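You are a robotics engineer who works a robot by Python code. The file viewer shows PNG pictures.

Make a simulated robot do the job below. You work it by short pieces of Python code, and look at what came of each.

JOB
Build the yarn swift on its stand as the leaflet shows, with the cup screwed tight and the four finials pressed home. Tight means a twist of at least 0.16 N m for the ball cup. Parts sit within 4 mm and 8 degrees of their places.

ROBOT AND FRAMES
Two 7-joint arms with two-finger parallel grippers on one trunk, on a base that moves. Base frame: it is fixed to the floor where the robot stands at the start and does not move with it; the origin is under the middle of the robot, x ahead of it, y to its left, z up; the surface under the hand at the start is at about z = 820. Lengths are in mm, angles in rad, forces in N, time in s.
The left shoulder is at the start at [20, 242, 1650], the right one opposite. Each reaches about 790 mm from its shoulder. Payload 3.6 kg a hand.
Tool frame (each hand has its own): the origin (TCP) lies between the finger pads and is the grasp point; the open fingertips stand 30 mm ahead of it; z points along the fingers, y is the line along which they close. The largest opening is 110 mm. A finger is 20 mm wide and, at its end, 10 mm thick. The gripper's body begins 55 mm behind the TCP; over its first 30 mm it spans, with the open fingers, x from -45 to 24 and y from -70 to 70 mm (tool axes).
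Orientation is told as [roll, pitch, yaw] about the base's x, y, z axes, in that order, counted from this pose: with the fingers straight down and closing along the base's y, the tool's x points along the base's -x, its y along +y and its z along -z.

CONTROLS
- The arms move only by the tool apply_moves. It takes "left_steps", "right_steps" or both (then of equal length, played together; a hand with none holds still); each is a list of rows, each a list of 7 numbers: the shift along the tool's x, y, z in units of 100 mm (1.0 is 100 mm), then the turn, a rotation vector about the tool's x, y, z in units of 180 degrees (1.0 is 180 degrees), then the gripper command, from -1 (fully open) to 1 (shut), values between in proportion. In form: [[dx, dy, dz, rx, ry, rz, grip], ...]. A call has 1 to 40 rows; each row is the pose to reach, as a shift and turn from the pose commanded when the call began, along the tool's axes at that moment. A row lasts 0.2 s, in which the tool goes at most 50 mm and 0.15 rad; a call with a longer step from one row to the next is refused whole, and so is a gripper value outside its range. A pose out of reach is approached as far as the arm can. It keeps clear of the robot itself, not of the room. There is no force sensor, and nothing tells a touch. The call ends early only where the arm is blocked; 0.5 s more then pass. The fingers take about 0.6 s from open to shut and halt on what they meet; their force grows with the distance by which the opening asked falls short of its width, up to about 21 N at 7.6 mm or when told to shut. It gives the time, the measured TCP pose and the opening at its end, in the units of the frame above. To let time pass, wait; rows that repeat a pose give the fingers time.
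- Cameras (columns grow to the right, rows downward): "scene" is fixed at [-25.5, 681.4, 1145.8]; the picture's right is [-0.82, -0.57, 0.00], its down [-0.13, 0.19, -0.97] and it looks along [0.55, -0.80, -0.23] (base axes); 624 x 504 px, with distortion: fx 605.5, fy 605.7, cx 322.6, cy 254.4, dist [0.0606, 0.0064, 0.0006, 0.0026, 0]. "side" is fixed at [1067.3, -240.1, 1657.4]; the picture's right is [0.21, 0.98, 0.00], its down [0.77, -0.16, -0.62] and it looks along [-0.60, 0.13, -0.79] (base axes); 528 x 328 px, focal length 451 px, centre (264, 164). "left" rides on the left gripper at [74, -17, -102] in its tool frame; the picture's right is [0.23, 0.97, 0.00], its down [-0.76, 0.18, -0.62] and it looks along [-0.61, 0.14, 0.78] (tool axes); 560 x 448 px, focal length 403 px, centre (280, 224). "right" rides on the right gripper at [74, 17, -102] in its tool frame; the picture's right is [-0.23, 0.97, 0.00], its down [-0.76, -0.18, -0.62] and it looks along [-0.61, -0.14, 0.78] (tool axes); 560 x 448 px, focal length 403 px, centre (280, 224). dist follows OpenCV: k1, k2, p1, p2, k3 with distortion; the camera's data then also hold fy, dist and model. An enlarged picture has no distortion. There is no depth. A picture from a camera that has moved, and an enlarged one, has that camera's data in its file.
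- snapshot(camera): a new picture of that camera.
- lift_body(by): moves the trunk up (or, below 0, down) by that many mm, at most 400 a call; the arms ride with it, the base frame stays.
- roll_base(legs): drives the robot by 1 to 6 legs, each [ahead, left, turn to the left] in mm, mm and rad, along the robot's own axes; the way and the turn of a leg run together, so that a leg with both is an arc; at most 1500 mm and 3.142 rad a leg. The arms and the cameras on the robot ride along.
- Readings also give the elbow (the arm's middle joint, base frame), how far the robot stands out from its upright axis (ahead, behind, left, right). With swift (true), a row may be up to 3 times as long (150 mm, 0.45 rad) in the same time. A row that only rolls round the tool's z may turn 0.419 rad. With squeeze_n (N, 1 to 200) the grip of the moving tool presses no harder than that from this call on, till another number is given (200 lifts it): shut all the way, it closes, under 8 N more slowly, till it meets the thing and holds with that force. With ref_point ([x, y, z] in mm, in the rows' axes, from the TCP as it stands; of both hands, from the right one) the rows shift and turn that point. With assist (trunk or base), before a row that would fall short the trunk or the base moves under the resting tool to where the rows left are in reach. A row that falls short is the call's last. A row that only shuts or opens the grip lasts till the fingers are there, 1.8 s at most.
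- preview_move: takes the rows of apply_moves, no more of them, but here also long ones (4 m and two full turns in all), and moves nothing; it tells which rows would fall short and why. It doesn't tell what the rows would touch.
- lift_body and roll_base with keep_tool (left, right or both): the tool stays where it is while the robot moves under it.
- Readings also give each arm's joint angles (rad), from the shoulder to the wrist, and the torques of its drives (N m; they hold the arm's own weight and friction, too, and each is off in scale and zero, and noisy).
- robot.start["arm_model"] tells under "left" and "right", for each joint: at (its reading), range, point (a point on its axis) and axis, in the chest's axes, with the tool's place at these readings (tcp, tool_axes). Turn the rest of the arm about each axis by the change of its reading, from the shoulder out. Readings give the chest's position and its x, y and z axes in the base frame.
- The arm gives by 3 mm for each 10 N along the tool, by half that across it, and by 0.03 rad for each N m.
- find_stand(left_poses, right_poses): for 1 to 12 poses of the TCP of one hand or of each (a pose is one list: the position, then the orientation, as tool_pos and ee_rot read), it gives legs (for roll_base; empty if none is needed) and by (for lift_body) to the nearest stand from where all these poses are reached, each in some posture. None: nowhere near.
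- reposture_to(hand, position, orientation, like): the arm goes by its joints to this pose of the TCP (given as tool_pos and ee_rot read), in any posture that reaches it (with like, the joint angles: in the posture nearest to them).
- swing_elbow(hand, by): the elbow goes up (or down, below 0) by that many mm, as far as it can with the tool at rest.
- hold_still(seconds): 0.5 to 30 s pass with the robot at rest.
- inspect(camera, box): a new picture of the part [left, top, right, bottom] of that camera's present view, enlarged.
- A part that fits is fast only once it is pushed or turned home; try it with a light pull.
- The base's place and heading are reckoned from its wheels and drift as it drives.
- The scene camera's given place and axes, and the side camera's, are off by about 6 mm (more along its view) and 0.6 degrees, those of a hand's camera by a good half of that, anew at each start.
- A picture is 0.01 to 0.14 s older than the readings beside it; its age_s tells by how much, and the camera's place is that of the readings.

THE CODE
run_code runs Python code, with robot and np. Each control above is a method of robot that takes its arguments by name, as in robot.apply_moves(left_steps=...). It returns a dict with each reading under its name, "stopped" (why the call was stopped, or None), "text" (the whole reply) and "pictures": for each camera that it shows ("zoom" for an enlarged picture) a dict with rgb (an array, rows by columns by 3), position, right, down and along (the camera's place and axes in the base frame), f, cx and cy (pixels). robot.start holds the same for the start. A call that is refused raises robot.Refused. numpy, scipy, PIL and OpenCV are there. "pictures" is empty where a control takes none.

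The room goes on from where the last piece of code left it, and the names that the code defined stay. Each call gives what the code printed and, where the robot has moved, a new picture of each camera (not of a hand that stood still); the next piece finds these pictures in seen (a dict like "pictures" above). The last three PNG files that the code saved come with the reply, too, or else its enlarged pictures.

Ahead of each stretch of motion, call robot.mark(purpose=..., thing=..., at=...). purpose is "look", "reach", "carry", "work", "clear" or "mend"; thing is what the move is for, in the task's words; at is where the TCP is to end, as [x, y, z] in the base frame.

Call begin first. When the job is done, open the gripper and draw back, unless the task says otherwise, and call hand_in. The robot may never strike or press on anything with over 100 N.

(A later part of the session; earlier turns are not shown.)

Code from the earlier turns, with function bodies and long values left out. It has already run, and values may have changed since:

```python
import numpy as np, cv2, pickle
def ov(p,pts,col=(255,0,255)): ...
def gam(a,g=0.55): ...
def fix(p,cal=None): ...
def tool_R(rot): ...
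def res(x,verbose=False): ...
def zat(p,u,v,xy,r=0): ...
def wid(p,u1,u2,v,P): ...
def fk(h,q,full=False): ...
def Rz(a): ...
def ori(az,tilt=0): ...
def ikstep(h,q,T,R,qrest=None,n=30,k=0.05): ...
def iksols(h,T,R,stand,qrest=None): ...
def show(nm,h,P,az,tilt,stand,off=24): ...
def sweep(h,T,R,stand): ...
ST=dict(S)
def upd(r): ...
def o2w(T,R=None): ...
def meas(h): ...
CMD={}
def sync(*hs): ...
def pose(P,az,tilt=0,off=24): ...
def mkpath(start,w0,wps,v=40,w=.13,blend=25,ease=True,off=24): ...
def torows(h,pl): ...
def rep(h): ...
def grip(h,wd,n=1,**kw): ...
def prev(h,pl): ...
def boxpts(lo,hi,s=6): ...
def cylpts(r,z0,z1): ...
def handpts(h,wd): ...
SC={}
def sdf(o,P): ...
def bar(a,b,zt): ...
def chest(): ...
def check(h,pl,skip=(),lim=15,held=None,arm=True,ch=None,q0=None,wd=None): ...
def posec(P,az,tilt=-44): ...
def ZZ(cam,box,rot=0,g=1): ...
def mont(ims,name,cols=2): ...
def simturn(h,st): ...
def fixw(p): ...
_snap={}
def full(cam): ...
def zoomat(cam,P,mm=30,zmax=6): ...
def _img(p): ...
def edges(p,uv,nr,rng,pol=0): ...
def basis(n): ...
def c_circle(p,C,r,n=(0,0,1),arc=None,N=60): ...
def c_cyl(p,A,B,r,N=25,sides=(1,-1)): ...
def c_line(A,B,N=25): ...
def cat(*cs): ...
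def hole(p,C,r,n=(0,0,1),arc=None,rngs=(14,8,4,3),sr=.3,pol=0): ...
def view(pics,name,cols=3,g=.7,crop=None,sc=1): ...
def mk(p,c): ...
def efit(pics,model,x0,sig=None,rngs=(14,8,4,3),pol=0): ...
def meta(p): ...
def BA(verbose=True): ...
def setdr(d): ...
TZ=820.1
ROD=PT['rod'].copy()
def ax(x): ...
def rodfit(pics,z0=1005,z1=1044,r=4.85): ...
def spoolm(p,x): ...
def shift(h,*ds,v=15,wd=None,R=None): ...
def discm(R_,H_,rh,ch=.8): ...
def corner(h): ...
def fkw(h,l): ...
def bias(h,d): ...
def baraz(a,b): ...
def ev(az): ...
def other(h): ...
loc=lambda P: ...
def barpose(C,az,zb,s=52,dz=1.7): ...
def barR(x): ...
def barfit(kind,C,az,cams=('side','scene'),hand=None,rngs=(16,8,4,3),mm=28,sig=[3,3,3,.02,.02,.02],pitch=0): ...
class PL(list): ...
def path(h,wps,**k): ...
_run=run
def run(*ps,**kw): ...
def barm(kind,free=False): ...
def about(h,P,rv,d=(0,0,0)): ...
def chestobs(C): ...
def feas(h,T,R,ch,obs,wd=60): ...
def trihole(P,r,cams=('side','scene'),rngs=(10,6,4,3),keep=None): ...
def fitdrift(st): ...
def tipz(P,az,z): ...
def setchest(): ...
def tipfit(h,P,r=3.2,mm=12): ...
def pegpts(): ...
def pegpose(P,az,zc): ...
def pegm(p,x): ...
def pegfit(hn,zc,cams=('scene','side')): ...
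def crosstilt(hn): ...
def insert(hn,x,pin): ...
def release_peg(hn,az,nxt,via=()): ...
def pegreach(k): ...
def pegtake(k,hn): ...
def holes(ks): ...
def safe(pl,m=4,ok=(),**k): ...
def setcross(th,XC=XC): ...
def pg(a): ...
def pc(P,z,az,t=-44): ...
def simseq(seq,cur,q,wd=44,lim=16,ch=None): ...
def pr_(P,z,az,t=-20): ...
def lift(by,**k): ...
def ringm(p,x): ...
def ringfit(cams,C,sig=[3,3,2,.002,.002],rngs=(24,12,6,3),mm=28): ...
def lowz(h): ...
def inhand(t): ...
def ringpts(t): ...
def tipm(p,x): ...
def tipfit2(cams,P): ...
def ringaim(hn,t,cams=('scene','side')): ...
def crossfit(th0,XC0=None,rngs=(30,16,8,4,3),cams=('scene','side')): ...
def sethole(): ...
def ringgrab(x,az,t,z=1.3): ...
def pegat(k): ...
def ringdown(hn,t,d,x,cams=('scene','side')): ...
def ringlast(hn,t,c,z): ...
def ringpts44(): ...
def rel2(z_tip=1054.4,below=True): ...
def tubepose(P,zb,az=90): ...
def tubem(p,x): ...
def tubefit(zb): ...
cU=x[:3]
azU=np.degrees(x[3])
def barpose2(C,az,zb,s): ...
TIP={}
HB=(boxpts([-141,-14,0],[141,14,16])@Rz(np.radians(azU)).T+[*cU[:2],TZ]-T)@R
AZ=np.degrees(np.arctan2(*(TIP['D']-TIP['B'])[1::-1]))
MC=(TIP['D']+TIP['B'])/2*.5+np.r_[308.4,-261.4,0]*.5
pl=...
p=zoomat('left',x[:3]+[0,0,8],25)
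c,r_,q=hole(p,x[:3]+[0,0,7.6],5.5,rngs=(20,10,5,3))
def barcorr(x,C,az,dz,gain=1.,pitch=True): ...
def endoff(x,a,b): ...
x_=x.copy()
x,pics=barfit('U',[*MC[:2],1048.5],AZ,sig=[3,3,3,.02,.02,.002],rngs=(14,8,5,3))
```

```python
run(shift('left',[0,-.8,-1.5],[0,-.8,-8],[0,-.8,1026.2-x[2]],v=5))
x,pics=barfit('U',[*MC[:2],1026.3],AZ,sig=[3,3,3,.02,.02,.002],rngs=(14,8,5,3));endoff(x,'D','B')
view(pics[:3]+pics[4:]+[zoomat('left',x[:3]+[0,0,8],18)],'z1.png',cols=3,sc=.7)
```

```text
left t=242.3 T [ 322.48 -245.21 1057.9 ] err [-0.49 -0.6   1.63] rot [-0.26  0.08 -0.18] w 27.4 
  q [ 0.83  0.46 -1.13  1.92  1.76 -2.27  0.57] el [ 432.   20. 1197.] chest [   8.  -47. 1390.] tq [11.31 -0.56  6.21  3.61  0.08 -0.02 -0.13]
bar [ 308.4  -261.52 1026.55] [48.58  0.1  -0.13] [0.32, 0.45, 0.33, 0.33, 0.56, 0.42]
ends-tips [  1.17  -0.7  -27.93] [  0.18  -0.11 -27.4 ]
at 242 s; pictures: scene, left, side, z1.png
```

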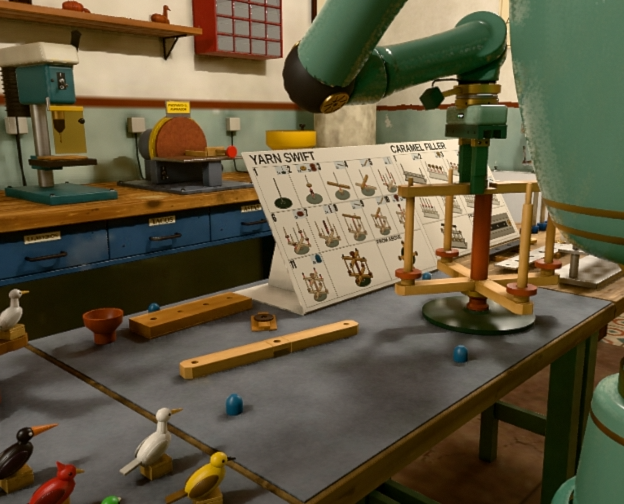

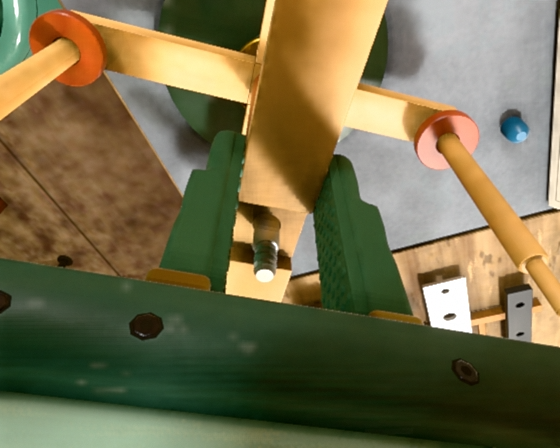

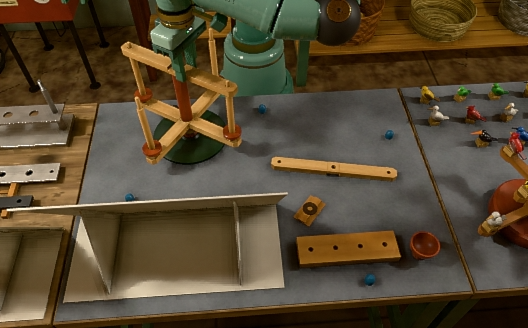

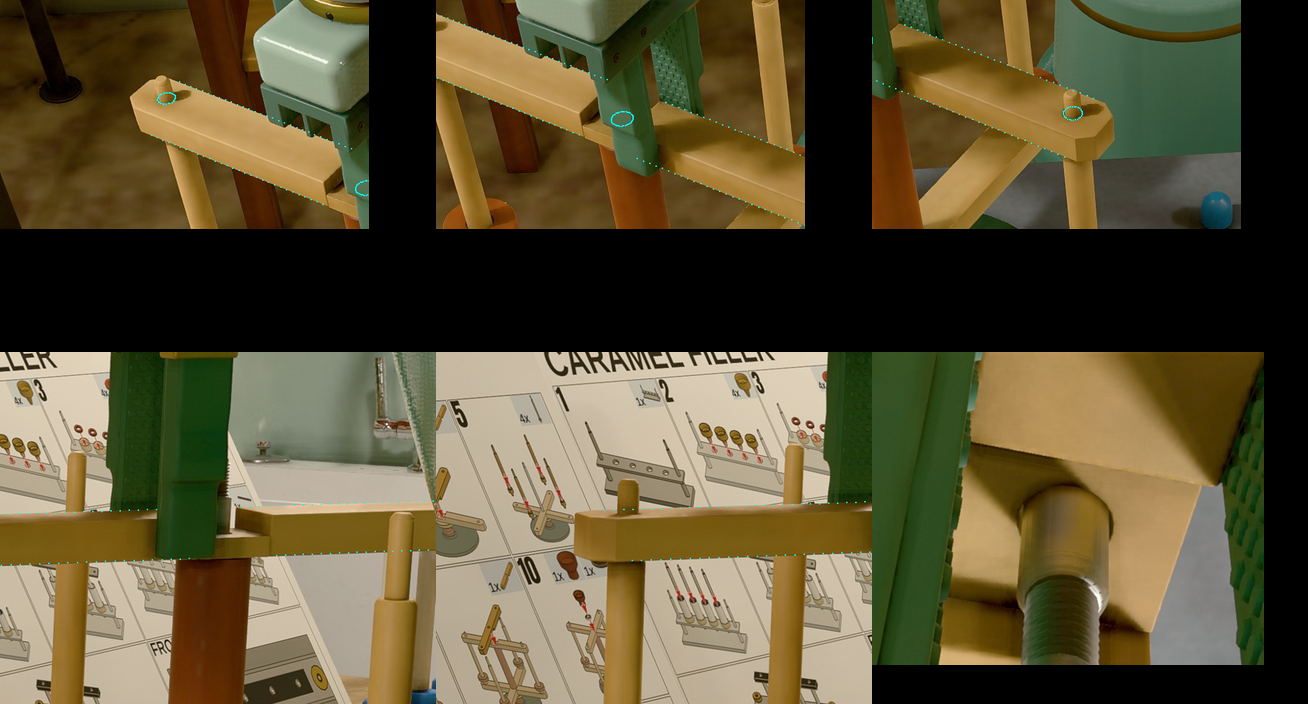

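```python
import inspect as _i
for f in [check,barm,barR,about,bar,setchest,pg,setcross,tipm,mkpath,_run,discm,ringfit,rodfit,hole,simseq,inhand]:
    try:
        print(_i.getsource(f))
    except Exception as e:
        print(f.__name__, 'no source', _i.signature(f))
for k,v in SC.items(): print(k,v if not hasattr(v,'shape') else v.shape)
_snap.clear()
from PIL import Image
a=robot.snapshot(camera='scene')['pictures']['scene']['rgb'];b=robot.snapshot(camera='side')['pictures']['side']['rgb'];c=robot.snapshot(camera='left')['pictures']['left']['rgb']
Image.fromarray(a).resize((1248,1008)).save('z1.png');Image.fromarray(b).resize((1056,656)).save('z2.png');Image.fromarray(c).save('z3.png')
```

```text
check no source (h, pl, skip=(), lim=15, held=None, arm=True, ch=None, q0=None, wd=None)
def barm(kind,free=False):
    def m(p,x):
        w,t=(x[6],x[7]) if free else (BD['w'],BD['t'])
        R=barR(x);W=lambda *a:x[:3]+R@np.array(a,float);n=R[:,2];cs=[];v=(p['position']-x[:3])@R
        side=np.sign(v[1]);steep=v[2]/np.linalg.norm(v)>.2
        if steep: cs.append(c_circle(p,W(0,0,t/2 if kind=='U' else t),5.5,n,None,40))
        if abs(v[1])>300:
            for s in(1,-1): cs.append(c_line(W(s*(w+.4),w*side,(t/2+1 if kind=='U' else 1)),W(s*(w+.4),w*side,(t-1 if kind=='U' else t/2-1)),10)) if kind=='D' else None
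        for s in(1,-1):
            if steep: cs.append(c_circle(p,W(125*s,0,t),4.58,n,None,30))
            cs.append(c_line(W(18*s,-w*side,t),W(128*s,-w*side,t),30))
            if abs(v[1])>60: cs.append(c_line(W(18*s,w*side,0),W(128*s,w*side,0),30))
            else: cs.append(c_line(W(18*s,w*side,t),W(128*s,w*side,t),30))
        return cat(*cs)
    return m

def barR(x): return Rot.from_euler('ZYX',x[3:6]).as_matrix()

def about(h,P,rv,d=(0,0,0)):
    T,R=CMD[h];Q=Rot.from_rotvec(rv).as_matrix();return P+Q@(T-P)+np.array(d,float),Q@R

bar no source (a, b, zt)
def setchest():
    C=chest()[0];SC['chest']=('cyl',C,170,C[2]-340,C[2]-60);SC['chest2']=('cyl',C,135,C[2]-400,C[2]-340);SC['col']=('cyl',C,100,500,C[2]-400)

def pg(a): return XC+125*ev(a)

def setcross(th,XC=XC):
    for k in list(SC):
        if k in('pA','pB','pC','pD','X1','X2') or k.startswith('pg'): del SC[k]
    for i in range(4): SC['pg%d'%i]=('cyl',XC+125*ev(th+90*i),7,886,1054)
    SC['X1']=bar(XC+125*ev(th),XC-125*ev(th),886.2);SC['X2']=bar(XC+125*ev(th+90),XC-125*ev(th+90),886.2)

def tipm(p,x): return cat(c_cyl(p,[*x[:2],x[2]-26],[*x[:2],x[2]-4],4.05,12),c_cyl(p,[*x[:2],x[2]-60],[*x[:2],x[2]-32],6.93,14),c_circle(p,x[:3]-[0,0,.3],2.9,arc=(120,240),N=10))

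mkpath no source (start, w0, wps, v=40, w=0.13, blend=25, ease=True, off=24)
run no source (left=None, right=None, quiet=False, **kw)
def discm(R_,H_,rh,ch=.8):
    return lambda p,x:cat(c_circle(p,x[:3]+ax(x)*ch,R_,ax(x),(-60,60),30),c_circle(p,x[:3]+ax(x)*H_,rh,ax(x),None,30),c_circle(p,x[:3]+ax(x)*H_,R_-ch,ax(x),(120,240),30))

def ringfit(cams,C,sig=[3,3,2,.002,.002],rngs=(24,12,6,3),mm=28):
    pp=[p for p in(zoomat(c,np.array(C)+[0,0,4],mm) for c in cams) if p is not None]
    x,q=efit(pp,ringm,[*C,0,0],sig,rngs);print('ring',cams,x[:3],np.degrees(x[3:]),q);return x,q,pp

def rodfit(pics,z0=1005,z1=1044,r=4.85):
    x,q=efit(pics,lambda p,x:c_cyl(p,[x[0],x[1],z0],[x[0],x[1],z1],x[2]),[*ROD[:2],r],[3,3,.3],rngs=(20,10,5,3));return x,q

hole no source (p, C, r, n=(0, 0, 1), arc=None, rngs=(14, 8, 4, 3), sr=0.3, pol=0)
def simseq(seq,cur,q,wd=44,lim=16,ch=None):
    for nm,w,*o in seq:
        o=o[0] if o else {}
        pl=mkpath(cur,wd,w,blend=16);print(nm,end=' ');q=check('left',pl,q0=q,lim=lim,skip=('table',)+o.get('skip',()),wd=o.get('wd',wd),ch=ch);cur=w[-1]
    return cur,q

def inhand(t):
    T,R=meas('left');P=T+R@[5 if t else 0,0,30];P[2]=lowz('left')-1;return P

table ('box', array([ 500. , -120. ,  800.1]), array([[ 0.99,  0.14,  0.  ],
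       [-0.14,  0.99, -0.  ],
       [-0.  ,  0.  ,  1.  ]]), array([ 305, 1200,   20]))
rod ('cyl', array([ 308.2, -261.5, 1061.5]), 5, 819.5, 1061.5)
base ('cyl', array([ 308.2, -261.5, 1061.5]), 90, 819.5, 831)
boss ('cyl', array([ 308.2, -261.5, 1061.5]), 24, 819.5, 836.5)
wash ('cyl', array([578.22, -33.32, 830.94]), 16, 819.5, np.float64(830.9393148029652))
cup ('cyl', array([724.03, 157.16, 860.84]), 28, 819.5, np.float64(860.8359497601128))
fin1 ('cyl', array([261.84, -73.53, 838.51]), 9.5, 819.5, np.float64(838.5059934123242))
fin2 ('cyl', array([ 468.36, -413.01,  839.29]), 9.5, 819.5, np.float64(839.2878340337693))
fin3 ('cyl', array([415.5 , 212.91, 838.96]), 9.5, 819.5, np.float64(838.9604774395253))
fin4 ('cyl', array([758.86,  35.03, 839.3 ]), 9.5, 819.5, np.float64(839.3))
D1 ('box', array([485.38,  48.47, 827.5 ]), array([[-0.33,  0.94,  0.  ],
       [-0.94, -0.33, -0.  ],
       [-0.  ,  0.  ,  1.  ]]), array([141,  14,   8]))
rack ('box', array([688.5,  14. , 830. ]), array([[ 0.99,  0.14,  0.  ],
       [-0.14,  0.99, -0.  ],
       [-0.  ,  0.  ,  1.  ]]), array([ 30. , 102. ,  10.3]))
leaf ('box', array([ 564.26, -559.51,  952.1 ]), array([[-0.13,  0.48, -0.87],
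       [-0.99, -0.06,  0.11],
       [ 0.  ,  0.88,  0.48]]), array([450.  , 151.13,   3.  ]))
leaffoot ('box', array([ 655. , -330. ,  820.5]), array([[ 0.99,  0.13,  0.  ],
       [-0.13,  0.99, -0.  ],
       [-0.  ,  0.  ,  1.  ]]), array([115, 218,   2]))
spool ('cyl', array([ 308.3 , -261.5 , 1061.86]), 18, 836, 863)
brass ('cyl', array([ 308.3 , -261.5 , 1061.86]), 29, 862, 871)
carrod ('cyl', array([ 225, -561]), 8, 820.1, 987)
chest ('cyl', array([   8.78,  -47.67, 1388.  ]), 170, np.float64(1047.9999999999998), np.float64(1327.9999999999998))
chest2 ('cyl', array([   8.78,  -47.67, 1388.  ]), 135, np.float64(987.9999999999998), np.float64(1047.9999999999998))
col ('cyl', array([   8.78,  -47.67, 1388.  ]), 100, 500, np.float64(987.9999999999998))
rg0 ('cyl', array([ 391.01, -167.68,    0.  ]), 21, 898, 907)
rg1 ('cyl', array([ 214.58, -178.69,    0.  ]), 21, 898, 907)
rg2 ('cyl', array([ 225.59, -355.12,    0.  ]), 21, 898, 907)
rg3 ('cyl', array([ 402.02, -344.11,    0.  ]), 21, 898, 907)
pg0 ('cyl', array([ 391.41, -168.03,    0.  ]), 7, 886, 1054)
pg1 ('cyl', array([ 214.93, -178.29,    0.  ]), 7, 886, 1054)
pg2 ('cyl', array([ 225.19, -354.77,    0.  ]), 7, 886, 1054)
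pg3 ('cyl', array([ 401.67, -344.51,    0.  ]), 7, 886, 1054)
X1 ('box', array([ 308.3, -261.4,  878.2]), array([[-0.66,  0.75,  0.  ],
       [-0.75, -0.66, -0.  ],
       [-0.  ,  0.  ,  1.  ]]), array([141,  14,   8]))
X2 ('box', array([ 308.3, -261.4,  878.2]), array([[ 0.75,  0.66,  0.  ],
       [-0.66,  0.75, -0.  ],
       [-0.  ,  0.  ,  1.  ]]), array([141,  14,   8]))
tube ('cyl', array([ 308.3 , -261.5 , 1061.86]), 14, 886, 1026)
at 242 s; pictures: z1.png, z2.png, z3.png
```

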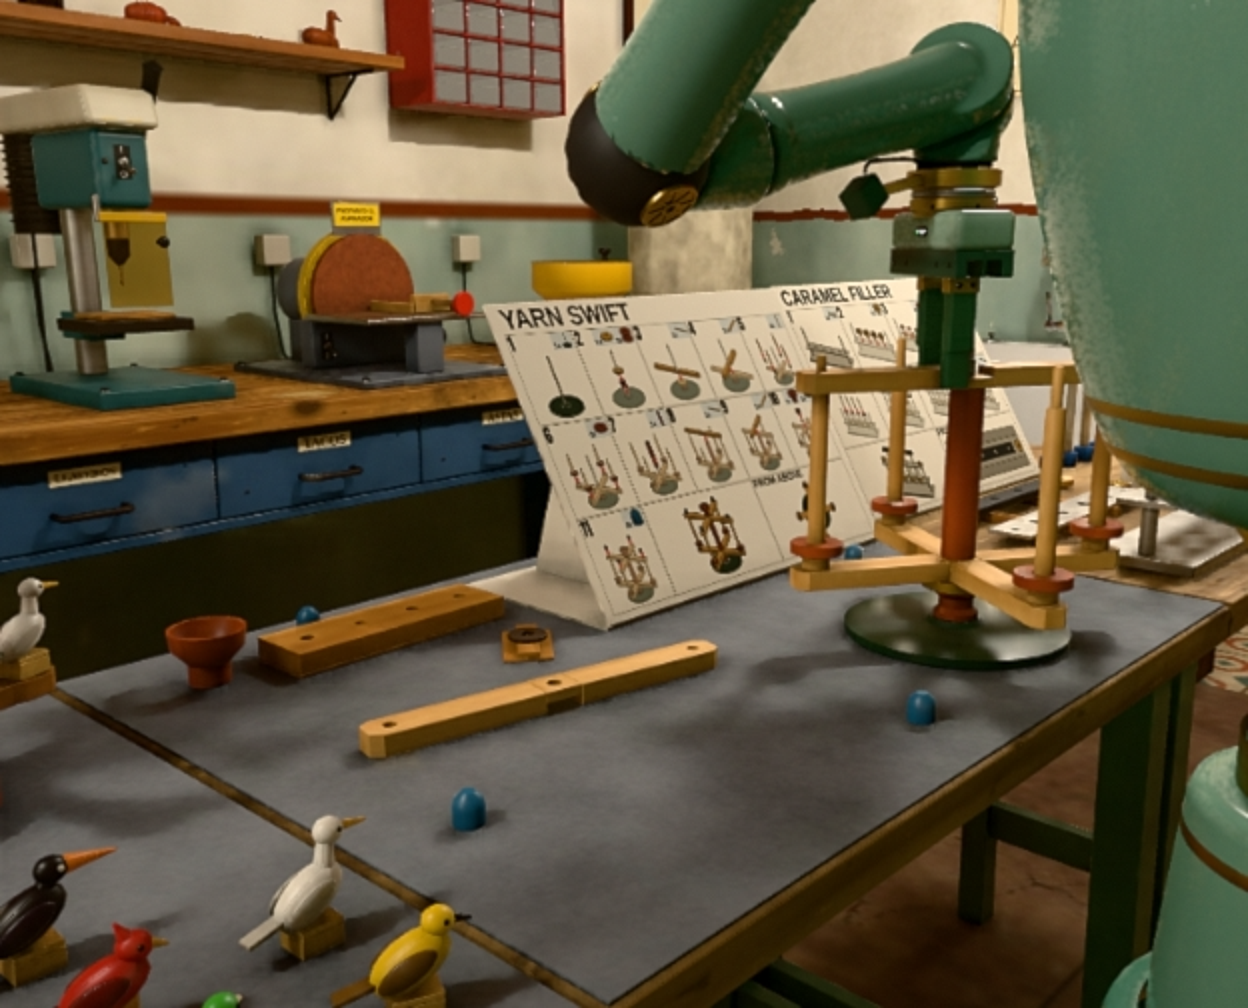

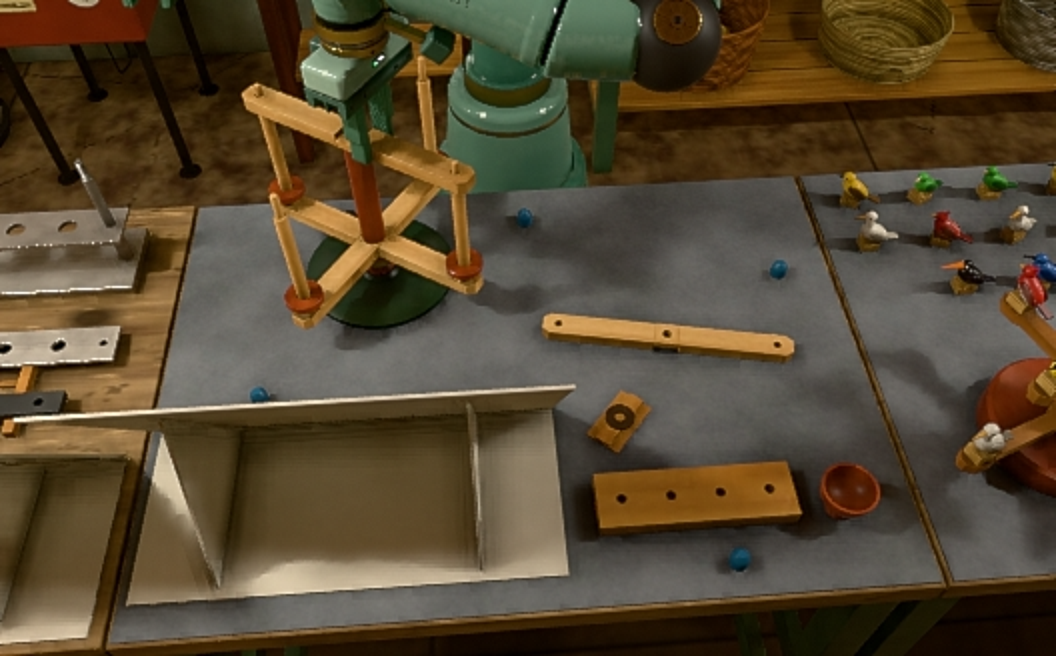

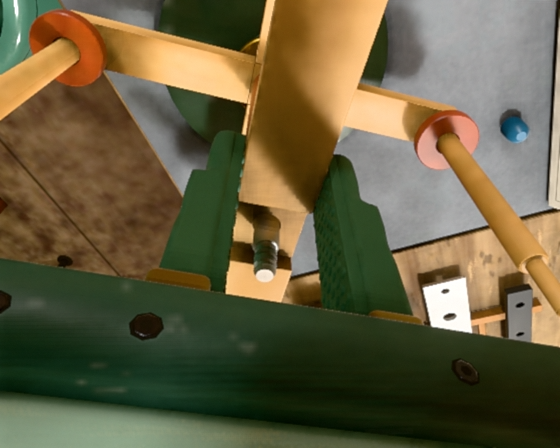

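```python
_snap.clear()
x1,pp=barfit('D',[485.3,47.9,TZ],70.66,sig=[3,3,.3,.02,.002,.002])
xU,ppU=barfit('U',[308.4,-261.5,1026.4],48.6)
SC['U2']=bar(TIP['D'],TIP['B'],1042)
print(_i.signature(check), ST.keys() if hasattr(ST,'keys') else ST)
cD=x1[:3].copy();aD=np.degrees(x1[3])
T0,R0=CMD['left']
G=barpose2(cD,aD,TZ,30)
for azp in (138.4,-41.6):
    print('----',azp)
    Pl=barpose2(ROD,azp,1026.3,30)
    up=lambda g,dz:(g[0]+[0,0,dz],g[1])
    seq=[('go',[(T0+[0,0,50],R0),(np.array([430,-90,1106.]),ori(62)),up(G,70),G],{'skip':('U2','tube','rod','D1')}),
         ('carry',[up(G,80),(np.array([440,-70,1120.]),ori((aD*2+azp)/3)),up(Pl,55),up(Pl,45)],{'wd':28,'skip':('D1',)}),
         ('seat',[Pl],{'wd':28,'skip':('rod',)})]
    simseq(seq,CMD['left'],None,wd=46)
```

```text
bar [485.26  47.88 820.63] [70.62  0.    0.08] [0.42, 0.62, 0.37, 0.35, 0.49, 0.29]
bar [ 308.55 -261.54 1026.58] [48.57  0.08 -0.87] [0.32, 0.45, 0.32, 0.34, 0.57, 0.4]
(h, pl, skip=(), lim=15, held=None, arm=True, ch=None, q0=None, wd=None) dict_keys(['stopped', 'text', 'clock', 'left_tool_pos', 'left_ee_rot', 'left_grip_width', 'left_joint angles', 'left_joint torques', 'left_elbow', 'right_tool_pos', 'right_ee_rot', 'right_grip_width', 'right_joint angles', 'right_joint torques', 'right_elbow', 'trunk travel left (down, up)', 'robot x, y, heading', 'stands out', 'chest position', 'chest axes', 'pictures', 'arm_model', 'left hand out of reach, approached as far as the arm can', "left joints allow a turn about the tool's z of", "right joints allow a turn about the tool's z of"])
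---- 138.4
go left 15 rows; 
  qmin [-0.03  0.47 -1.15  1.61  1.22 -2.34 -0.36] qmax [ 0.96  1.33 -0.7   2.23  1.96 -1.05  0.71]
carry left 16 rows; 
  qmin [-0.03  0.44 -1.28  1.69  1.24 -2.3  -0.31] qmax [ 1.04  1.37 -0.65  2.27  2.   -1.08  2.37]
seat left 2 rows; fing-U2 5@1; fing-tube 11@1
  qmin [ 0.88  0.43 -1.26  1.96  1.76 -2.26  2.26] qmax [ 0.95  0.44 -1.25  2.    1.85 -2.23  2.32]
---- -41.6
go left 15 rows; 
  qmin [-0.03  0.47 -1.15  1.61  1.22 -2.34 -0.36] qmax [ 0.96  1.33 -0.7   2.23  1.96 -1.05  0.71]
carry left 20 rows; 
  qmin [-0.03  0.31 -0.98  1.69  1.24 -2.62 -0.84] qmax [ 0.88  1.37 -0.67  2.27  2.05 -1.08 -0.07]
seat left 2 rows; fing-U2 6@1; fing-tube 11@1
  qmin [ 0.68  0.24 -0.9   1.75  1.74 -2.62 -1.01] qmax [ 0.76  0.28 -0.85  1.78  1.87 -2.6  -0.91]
at 242 s; pictures: 1086_zoom.png, 1087_zoom.png, 1088_zoom.png
```

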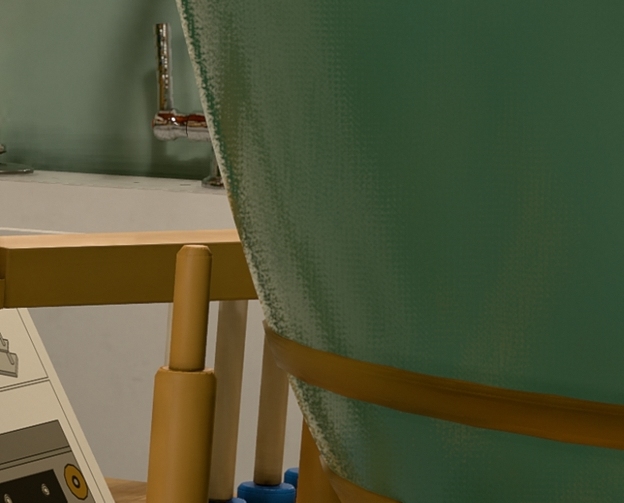

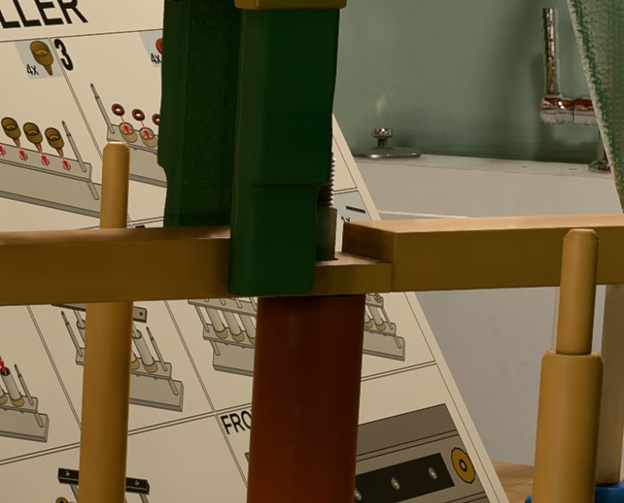

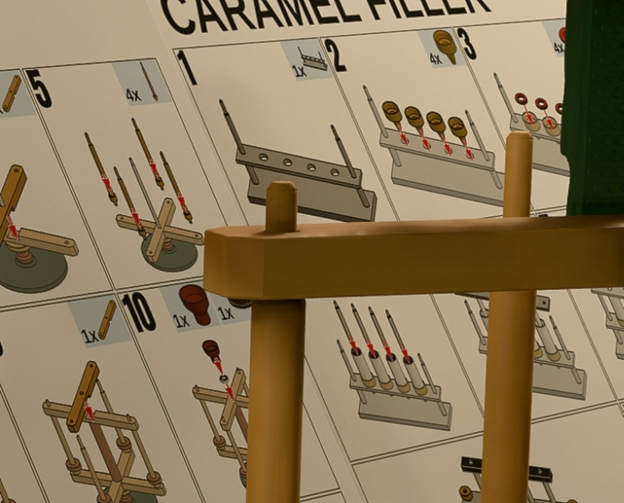

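```python
T0,R0=CMD['left']
robot.mark(purpose='clear',thing='upper notch-up arm',at=list(map(float,T0+[0,0,50])))
grip('left',44)
G=barpose2(cD,aD,TZ,30)
up=lambda g,dz:(g[0]+[0,0,dz],g[1])
pl=path('left',[(T0+[0,0,52],R0,46),(np.array([430,-90,1106.]),ori(62),46),(*up(G,70),46),(*up(G,9),46)],blend=16)
check('left',pl,skip=('U2','tube','rod','D1'))
robot.mark(purpose='reach',thing='upper notch-down arm',at=list(map(float,G[0])))
run(pl)
print(meas('left')[0]-CMD['left'][0])
```

```text
left t=242.8 T [ 322.86 -244.3  1056.9 ] err [-0.1   0.31  0.63] rot [-0.18  0.01 -0.18] w 43.8 
  q [ 0.82  0.46 -1.13  1.92  1.75 -2.27  0.56] el [ 433.   22. 1193.] chest [   8.  -47. 1390.] tq [11.46 -0.38  6.44  3.82  0.06 -0.05 -0.2 ]
left 15 rows; fing-table 11@14
  qmin [-0.03  0.47 -1.15  1.64  1.23 -2.34 -0.34] qmax [ 0.97  1.33 -0.7   2.23  1.97 -1.06  0.71]
left t=246.2 T [494.31  73.66 861.  ] err [-0.9  -2.51  0.3 ] rot [ 0.02 -0.13 -0.03] w 45.5 
  q [ 0.04  1.17 -0.83  1.66  1.23 -1.03 -0.31] el [ 419.  274. 1245.] chest [   8.  -46. 1389.] tq [ 3.7  10.98  5.54  2.63 -0.06 -0.01 -0.13]
[-0.9  -2.51  0.3 ]
at 246 s; pictures: scene, left, side
```

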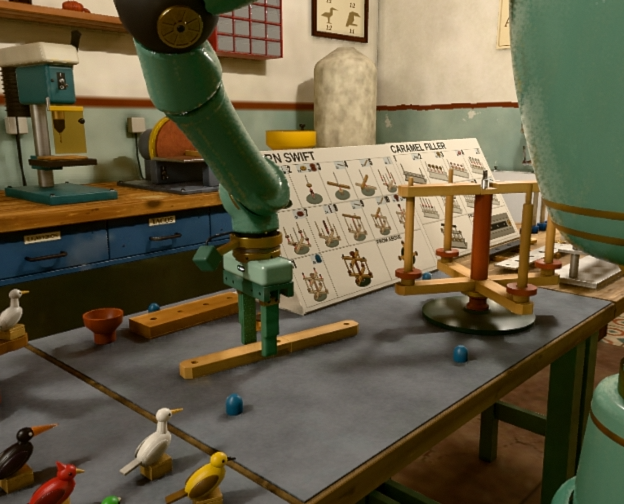

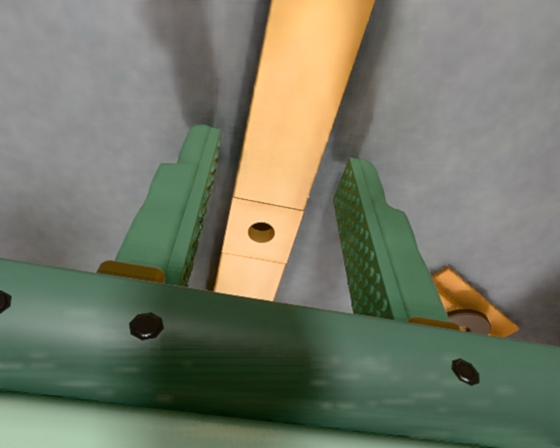

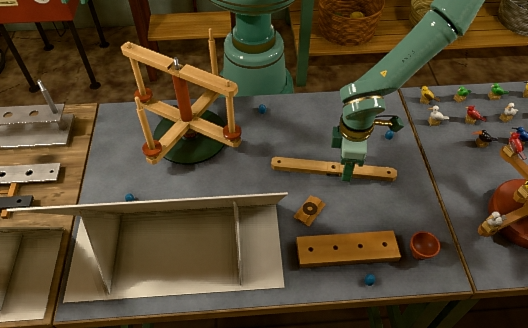

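```python
_snap.clear()
xU,ppU=barfit('U',[308.4,-261.5,1026.4],48.6)
for k in 'ACD':
    x,q,pp=tipfit2(('scene','side'),TIP[k]); print(k,x-TIP[k]); 
    if k in 'AC': TIP[k]=x[:3].copy()
d=TIP['A']-TIP['C'];print(np.degrees(np.arctan2(d[1],d[0])),np.linalg.norm(d),(TIP['A']+TIP['C'])/2)
view(ppU,'z1.png',3)
```

```text
bar [ 305.36 -260.97 1025.03] [48.78  0.01  6.41] [0.41, 0.5, 0.21, 0.34, 0.58, 0.42]
tip ('scene', 'side') [ 215.44 -177.33 1054.48] [1.0, 0.98]
A [ 0.1   0.06 -0.02]
tip ('scene', 'side') [ 400.21 -345.11 1054.1 ] [0.73, 0.98]
C [-0.09 -0.12  0.02]
tip ('scene', 'side') [ 390.05 -167.23 1054.27] [0.82, 0.65]
D [ 0.12 -0.15 -0.  ]
137.7573242407733 249.5834547012592 [ 307.83 -261.22 1054.29]
at 246 s; pictures: z1.png
```

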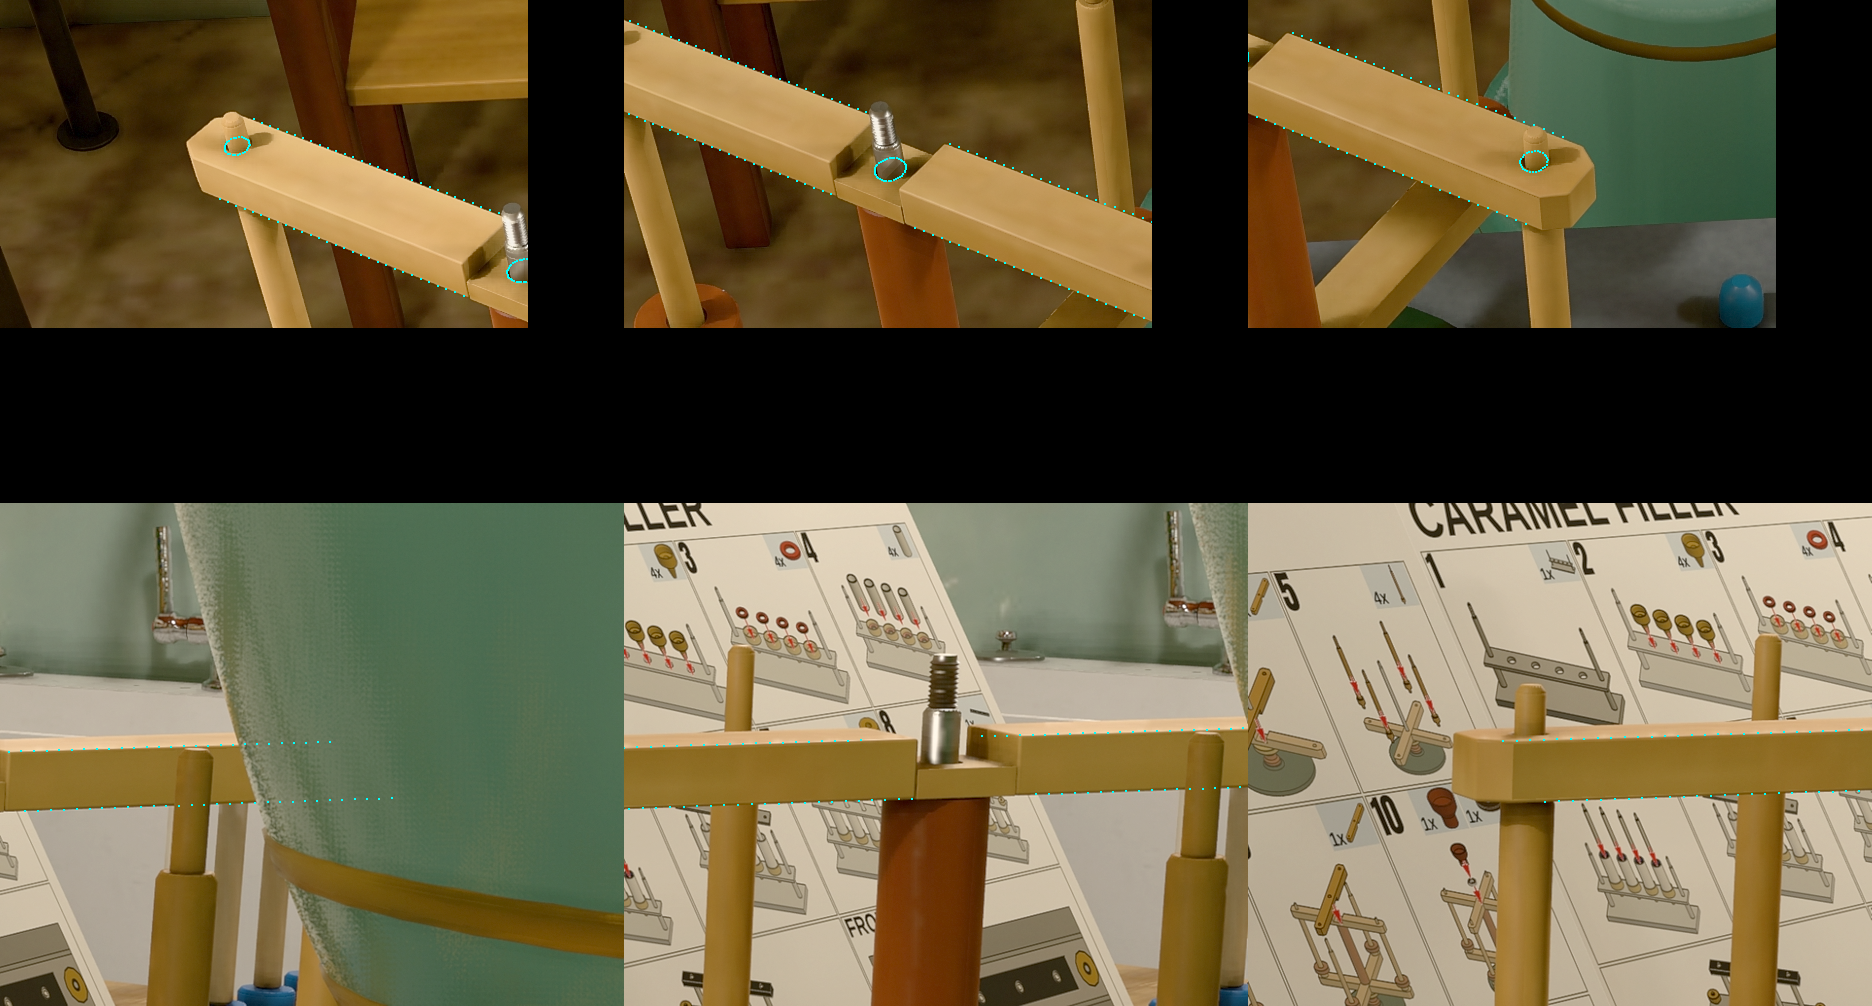

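```python
xU,ppU=barfit('U',[308.4,-261.5,1026.4],48.6,sig=[1,1,.3,.02,.002,.001])
import types,dis
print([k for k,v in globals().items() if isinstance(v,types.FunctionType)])
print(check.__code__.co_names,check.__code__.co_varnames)
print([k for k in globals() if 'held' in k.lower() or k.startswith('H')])
```

```text
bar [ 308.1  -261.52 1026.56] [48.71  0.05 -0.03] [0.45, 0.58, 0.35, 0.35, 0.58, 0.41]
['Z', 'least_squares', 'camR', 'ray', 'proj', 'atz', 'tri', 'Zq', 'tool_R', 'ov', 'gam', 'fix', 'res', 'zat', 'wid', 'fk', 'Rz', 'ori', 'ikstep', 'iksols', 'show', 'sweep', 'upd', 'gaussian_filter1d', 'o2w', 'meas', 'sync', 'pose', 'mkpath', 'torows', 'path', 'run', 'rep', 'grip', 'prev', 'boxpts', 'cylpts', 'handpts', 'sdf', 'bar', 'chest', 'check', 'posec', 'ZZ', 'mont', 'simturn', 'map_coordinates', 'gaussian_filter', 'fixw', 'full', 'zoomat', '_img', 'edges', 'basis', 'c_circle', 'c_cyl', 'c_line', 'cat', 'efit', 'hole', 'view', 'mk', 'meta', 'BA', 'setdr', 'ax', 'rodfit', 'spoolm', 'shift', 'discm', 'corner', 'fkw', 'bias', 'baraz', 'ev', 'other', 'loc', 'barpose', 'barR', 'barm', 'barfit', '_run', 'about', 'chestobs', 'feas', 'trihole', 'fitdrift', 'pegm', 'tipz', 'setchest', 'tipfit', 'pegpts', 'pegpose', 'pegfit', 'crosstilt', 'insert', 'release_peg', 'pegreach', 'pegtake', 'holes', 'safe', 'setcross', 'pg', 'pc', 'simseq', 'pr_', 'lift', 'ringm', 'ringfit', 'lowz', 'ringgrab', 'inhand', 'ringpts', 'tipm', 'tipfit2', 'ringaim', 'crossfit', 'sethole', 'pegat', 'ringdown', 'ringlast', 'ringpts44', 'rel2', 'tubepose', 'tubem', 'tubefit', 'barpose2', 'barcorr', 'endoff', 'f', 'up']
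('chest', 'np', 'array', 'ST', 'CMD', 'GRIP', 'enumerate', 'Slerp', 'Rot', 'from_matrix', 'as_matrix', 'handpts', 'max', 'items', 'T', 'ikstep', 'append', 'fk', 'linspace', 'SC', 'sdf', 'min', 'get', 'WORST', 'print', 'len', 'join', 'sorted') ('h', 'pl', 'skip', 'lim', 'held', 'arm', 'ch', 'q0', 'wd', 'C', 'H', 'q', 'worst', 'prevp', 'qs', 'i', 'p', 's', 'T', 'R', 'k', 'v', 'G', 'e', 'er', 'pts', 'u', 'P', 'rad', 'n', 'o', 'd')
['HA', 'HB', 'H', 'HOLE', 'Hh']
at 246 s; pictures: 1109_zoom.png, 1110_zoom.png, 1111_zoom.png
```

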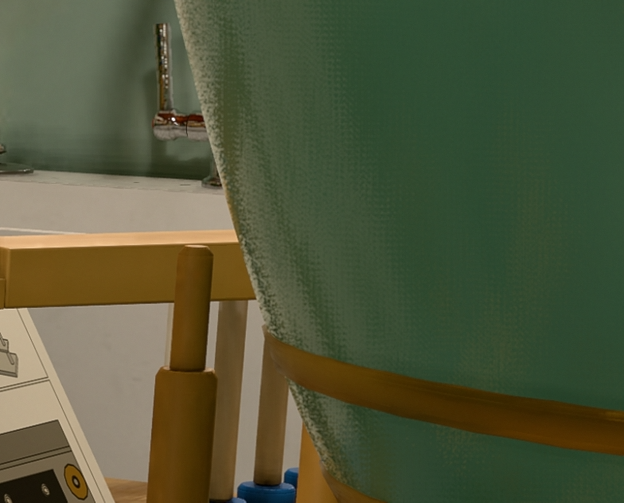

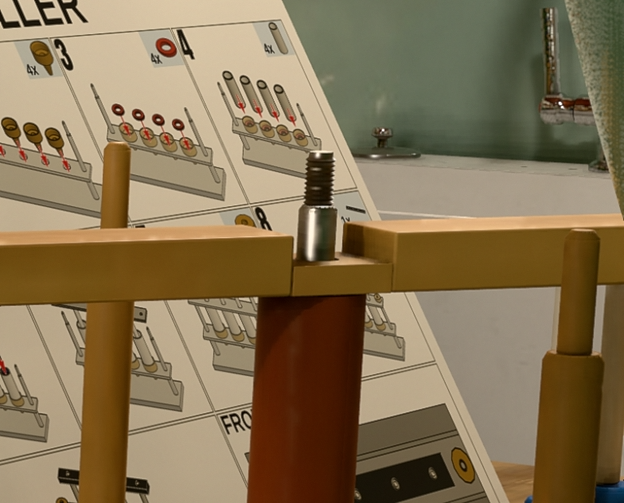

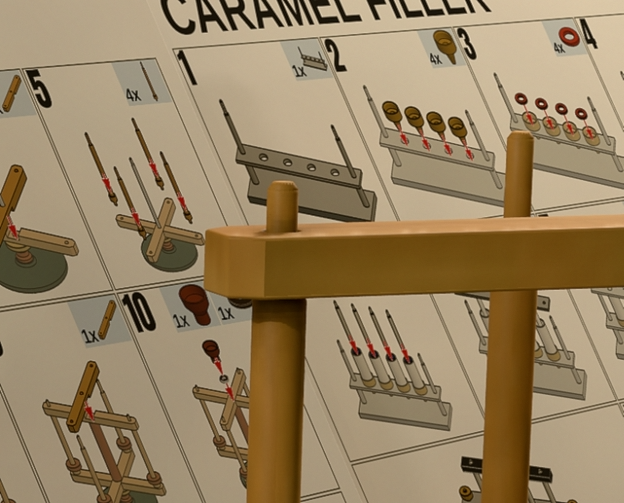

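```python
HBAR=np.array([[x,y,z] for x in np.linspace(-171,111,30) for y in(-14,14) for z in(15.6,31.6)])
G=barpose2(cD,aD,TZ,30)
Pl=barpose2([308.1,-261.3],137.9,1026.3,30)
wp=[up(G,90),(np.array([470,20,1105.]),ori(88)),(np.array([380,-130,1122.]),ori(118)),up(Pl,66),up(Pl,48)]
pl=mkpath(G,0,wp,blend=25)
q=check('left',pl,held=HBAR,wd=28,skip=('D1','table'),lim=25)
```

```text
left 16 rows; held-rod 16@15; held-pg3 21@15; held-pg1 21@15; fing-rod 24@15
  qmin [ 0.03  0.43 -1.24  1.7   1.25 -2.36 -0.29] qmax [ 1.04  1.57 -0.56  2.34  2.05 -1.05  2.4 ]
at 246 s; pictures: none, as the robot has not moved
```

```python
run(path('left',[(*G,46)],v=15))
grip('left',0)
print(ST['left_grip_width'])
assert 23<ST['left_grip_width']<30
robot.mark(purpose='carry',thing='upper notch-down arm',at=list(map(float,Pl[0])))
pl=path('left',wp,blend=25)
run(pl)
SC.pop('D1')
_snap.clear()
x,pp=barfit('D',[308.1,-261.3,1074.3],137.9,hand='left',sig=[3,3,3,.02,.02,.005])
endoff(x,'A','C')
view(pp,'z1.png',4)
```

```text
left t=246.8 T [495.09  74.68 850.6 ] err [-0.12 -1.5  -1.1 ] rot [ 0.02 -0.13  0.08] w 45.5 
  q [ 0.04  1.14 -0.83  1.62  1.22 -1.02 -0.33] el [ 419.  271. 1239.] chest [   9.  -46. 1389.] tq [ 4.   10.75  5.43  2.86 -0.09  0.03 -0.13]
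left t=247.4 T [495.09  74.48 850.9 ] err [-0.12 -1.7  -0.8 ] rot [ 0.02 -0.13  0.08] w 27.4 
  q [ 0.04  1.14 -0.83  1.62  1.22 -1.02 -0.34] el [ 419.  271. 1239.] chest [   9.  -46. 1389.] tq [ 4.34  9.94  5.35  2.06 -0.04 -0.09 -0.13]
27.4
left t=251.2 T [ 285.8  -241.46 1104.8 ] err [-0.04 -0.27 -1.1 ] rot [-0.24 -0.01 -0.16] w 27.4 
  q [ 1.01  0.44 -1.25  2.04  1.95 -2.31  2.39] el [ 447.   -5. 1236.] chest [   9.  -47. 1390.] tq [11.98 -0.64  7.01  2.9   0.09  0.02 -0.17]
bar [ 307.48 -260.42 1074.59] [137.48   0.1    0.6 ] [0.38, 0.52, 0.46, 0.62, 0.81, 0.43, 0.04]
ends-tips [-0.09  1.39 19.89] [-0.61  0.2  20.71]
at 251 s; pictures: scene, left, side
```

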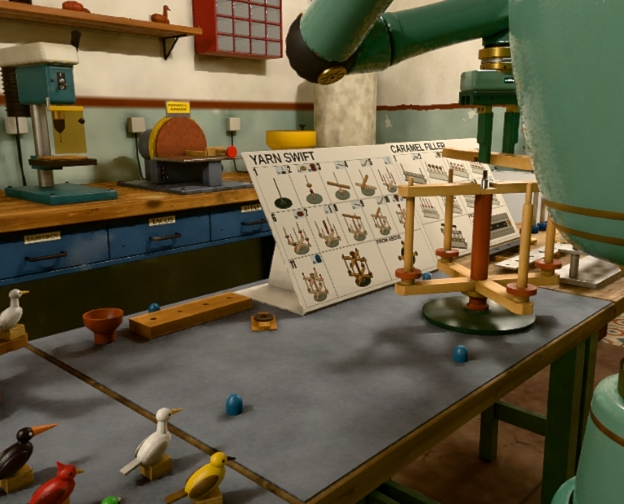

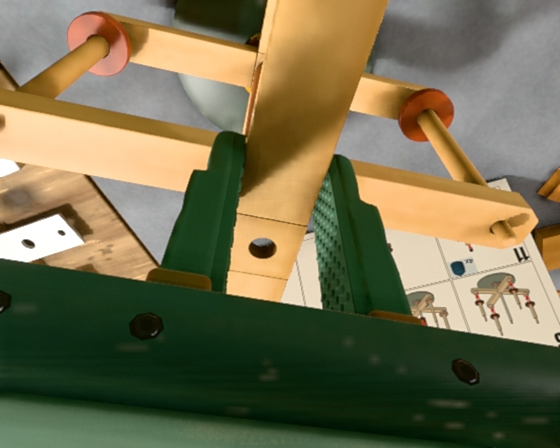

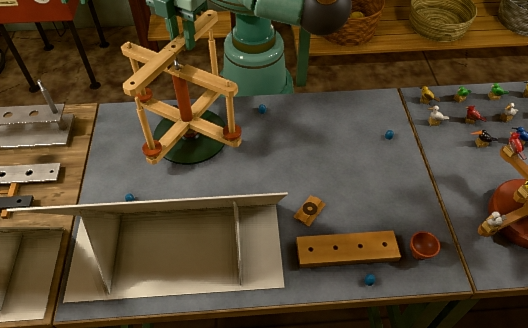

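```python
view(pp,'z1.png',4)
x2,pp2=barfit('D',x[:3],137.6,sig=[3,3,3,.02,.02,.002]);endoff(x2,'A','C')
view(pp2,'z2.png',3)
```

```text
bar [ 307.42 -260.27 1074.52] [137.45   0.09   0.11] [0.37, 0.53, 0.47, 0.59, 0.66, 0.27]
ends-tips [-0.11  1.59 19.85] [-0.71  0.32 20.61]
at 251 s; pictures: z2.png
```

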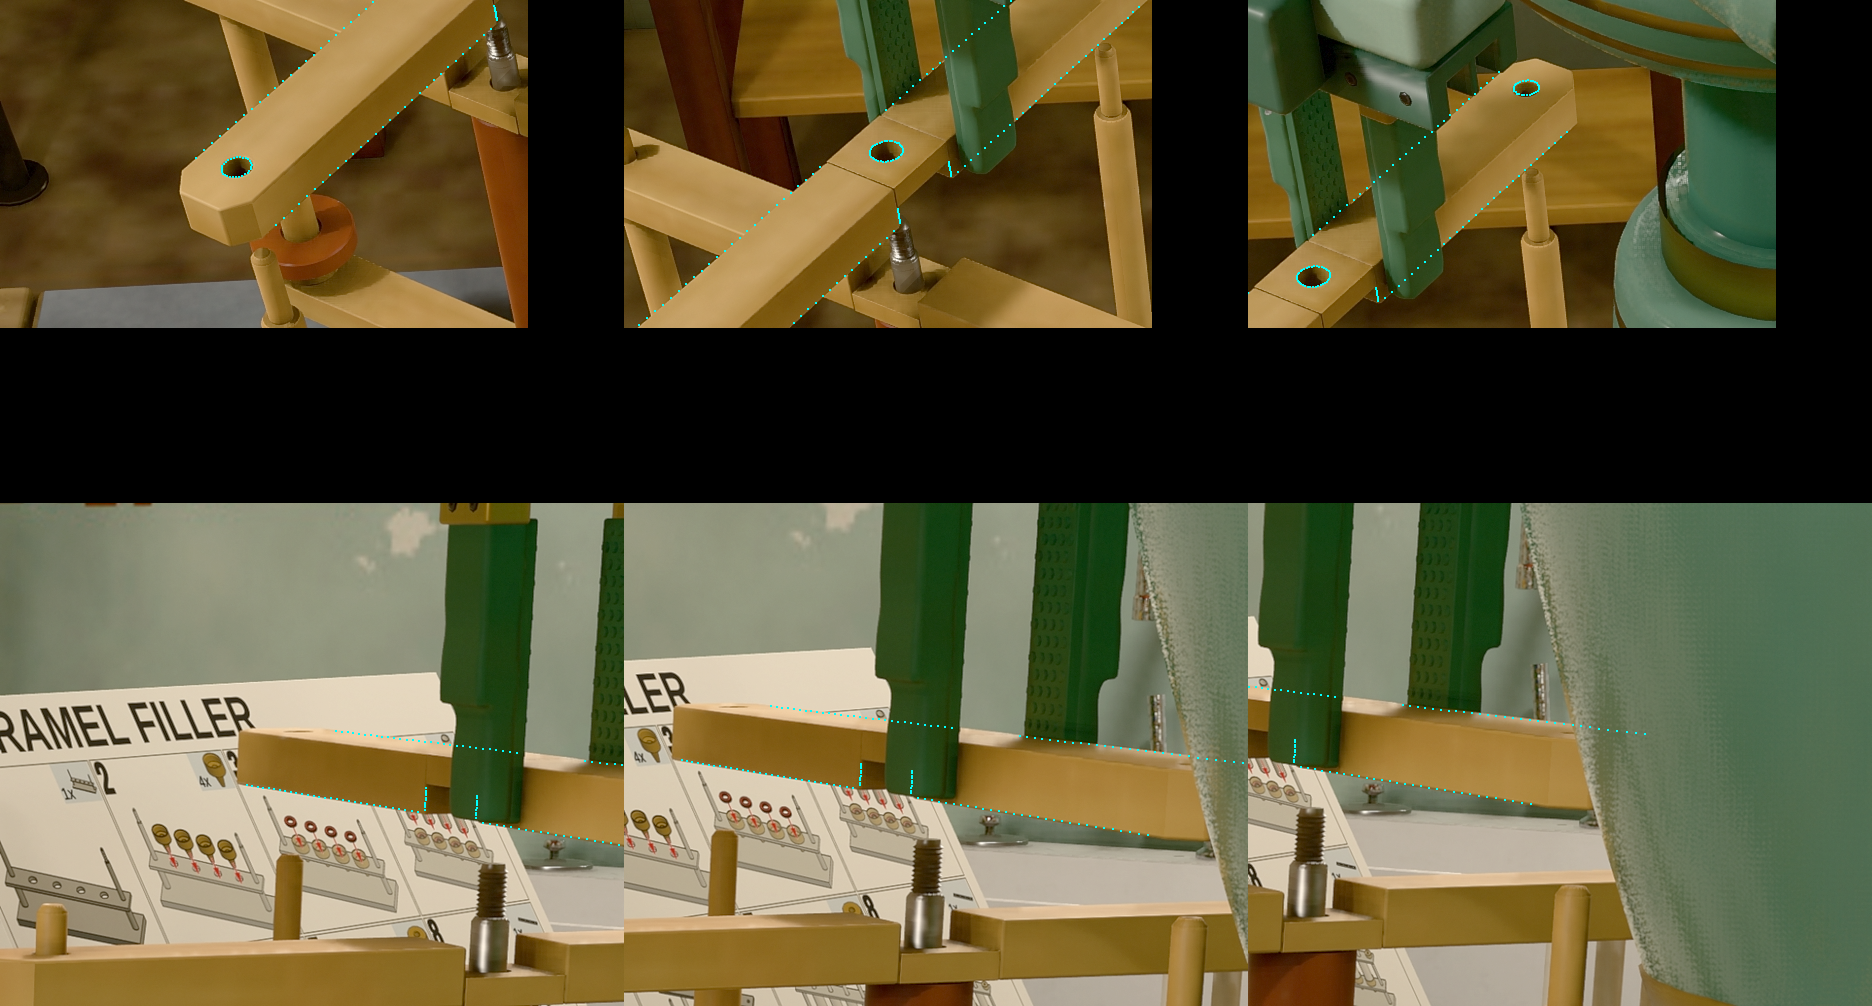

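```python
x=x2
run(path('left',barcorr(x,[308.1,-261.3],137.85,-16.5,gain=.9),v=12,blend=1))
_snap.clear()
x,pp=barfit('D',[308.1,-261.3,1058],137.8,sig=[2,2,2,.01,.01,.002]);endoff(x,'A','C')
view(pp,'z1.png',3)
```

```text
corr [ 0.61 -0.93  0.  ] [0.06 0.06 0.4 ]
left t=252.0 T [ 286.08 -240.65 1089.2 ] err [-0.29  1.63 -0.24] rot [-0.09 -0.02 -0.  ] w 27.4 
  q [ 0.97  0.44 -1.25  2.01  1.89 -2.29  2.35] el [ 442.   -4. 1222.] chest [   9.  -47. 1390.] tq [10.87 -0.85  6.81  3.28 -0.08  0.05 -0.14]
bar [ 308.42 -261.02 1057.86] [138.07   0.04   0.12] [0.39, 0.5, 0.4, 0.61, 0.64, 0.28]
ends-tips [-0.02 -0.16  3.29] [1.19 0.56 3.85]
at 252 s; pictures: scene, left, side, z1.png
```

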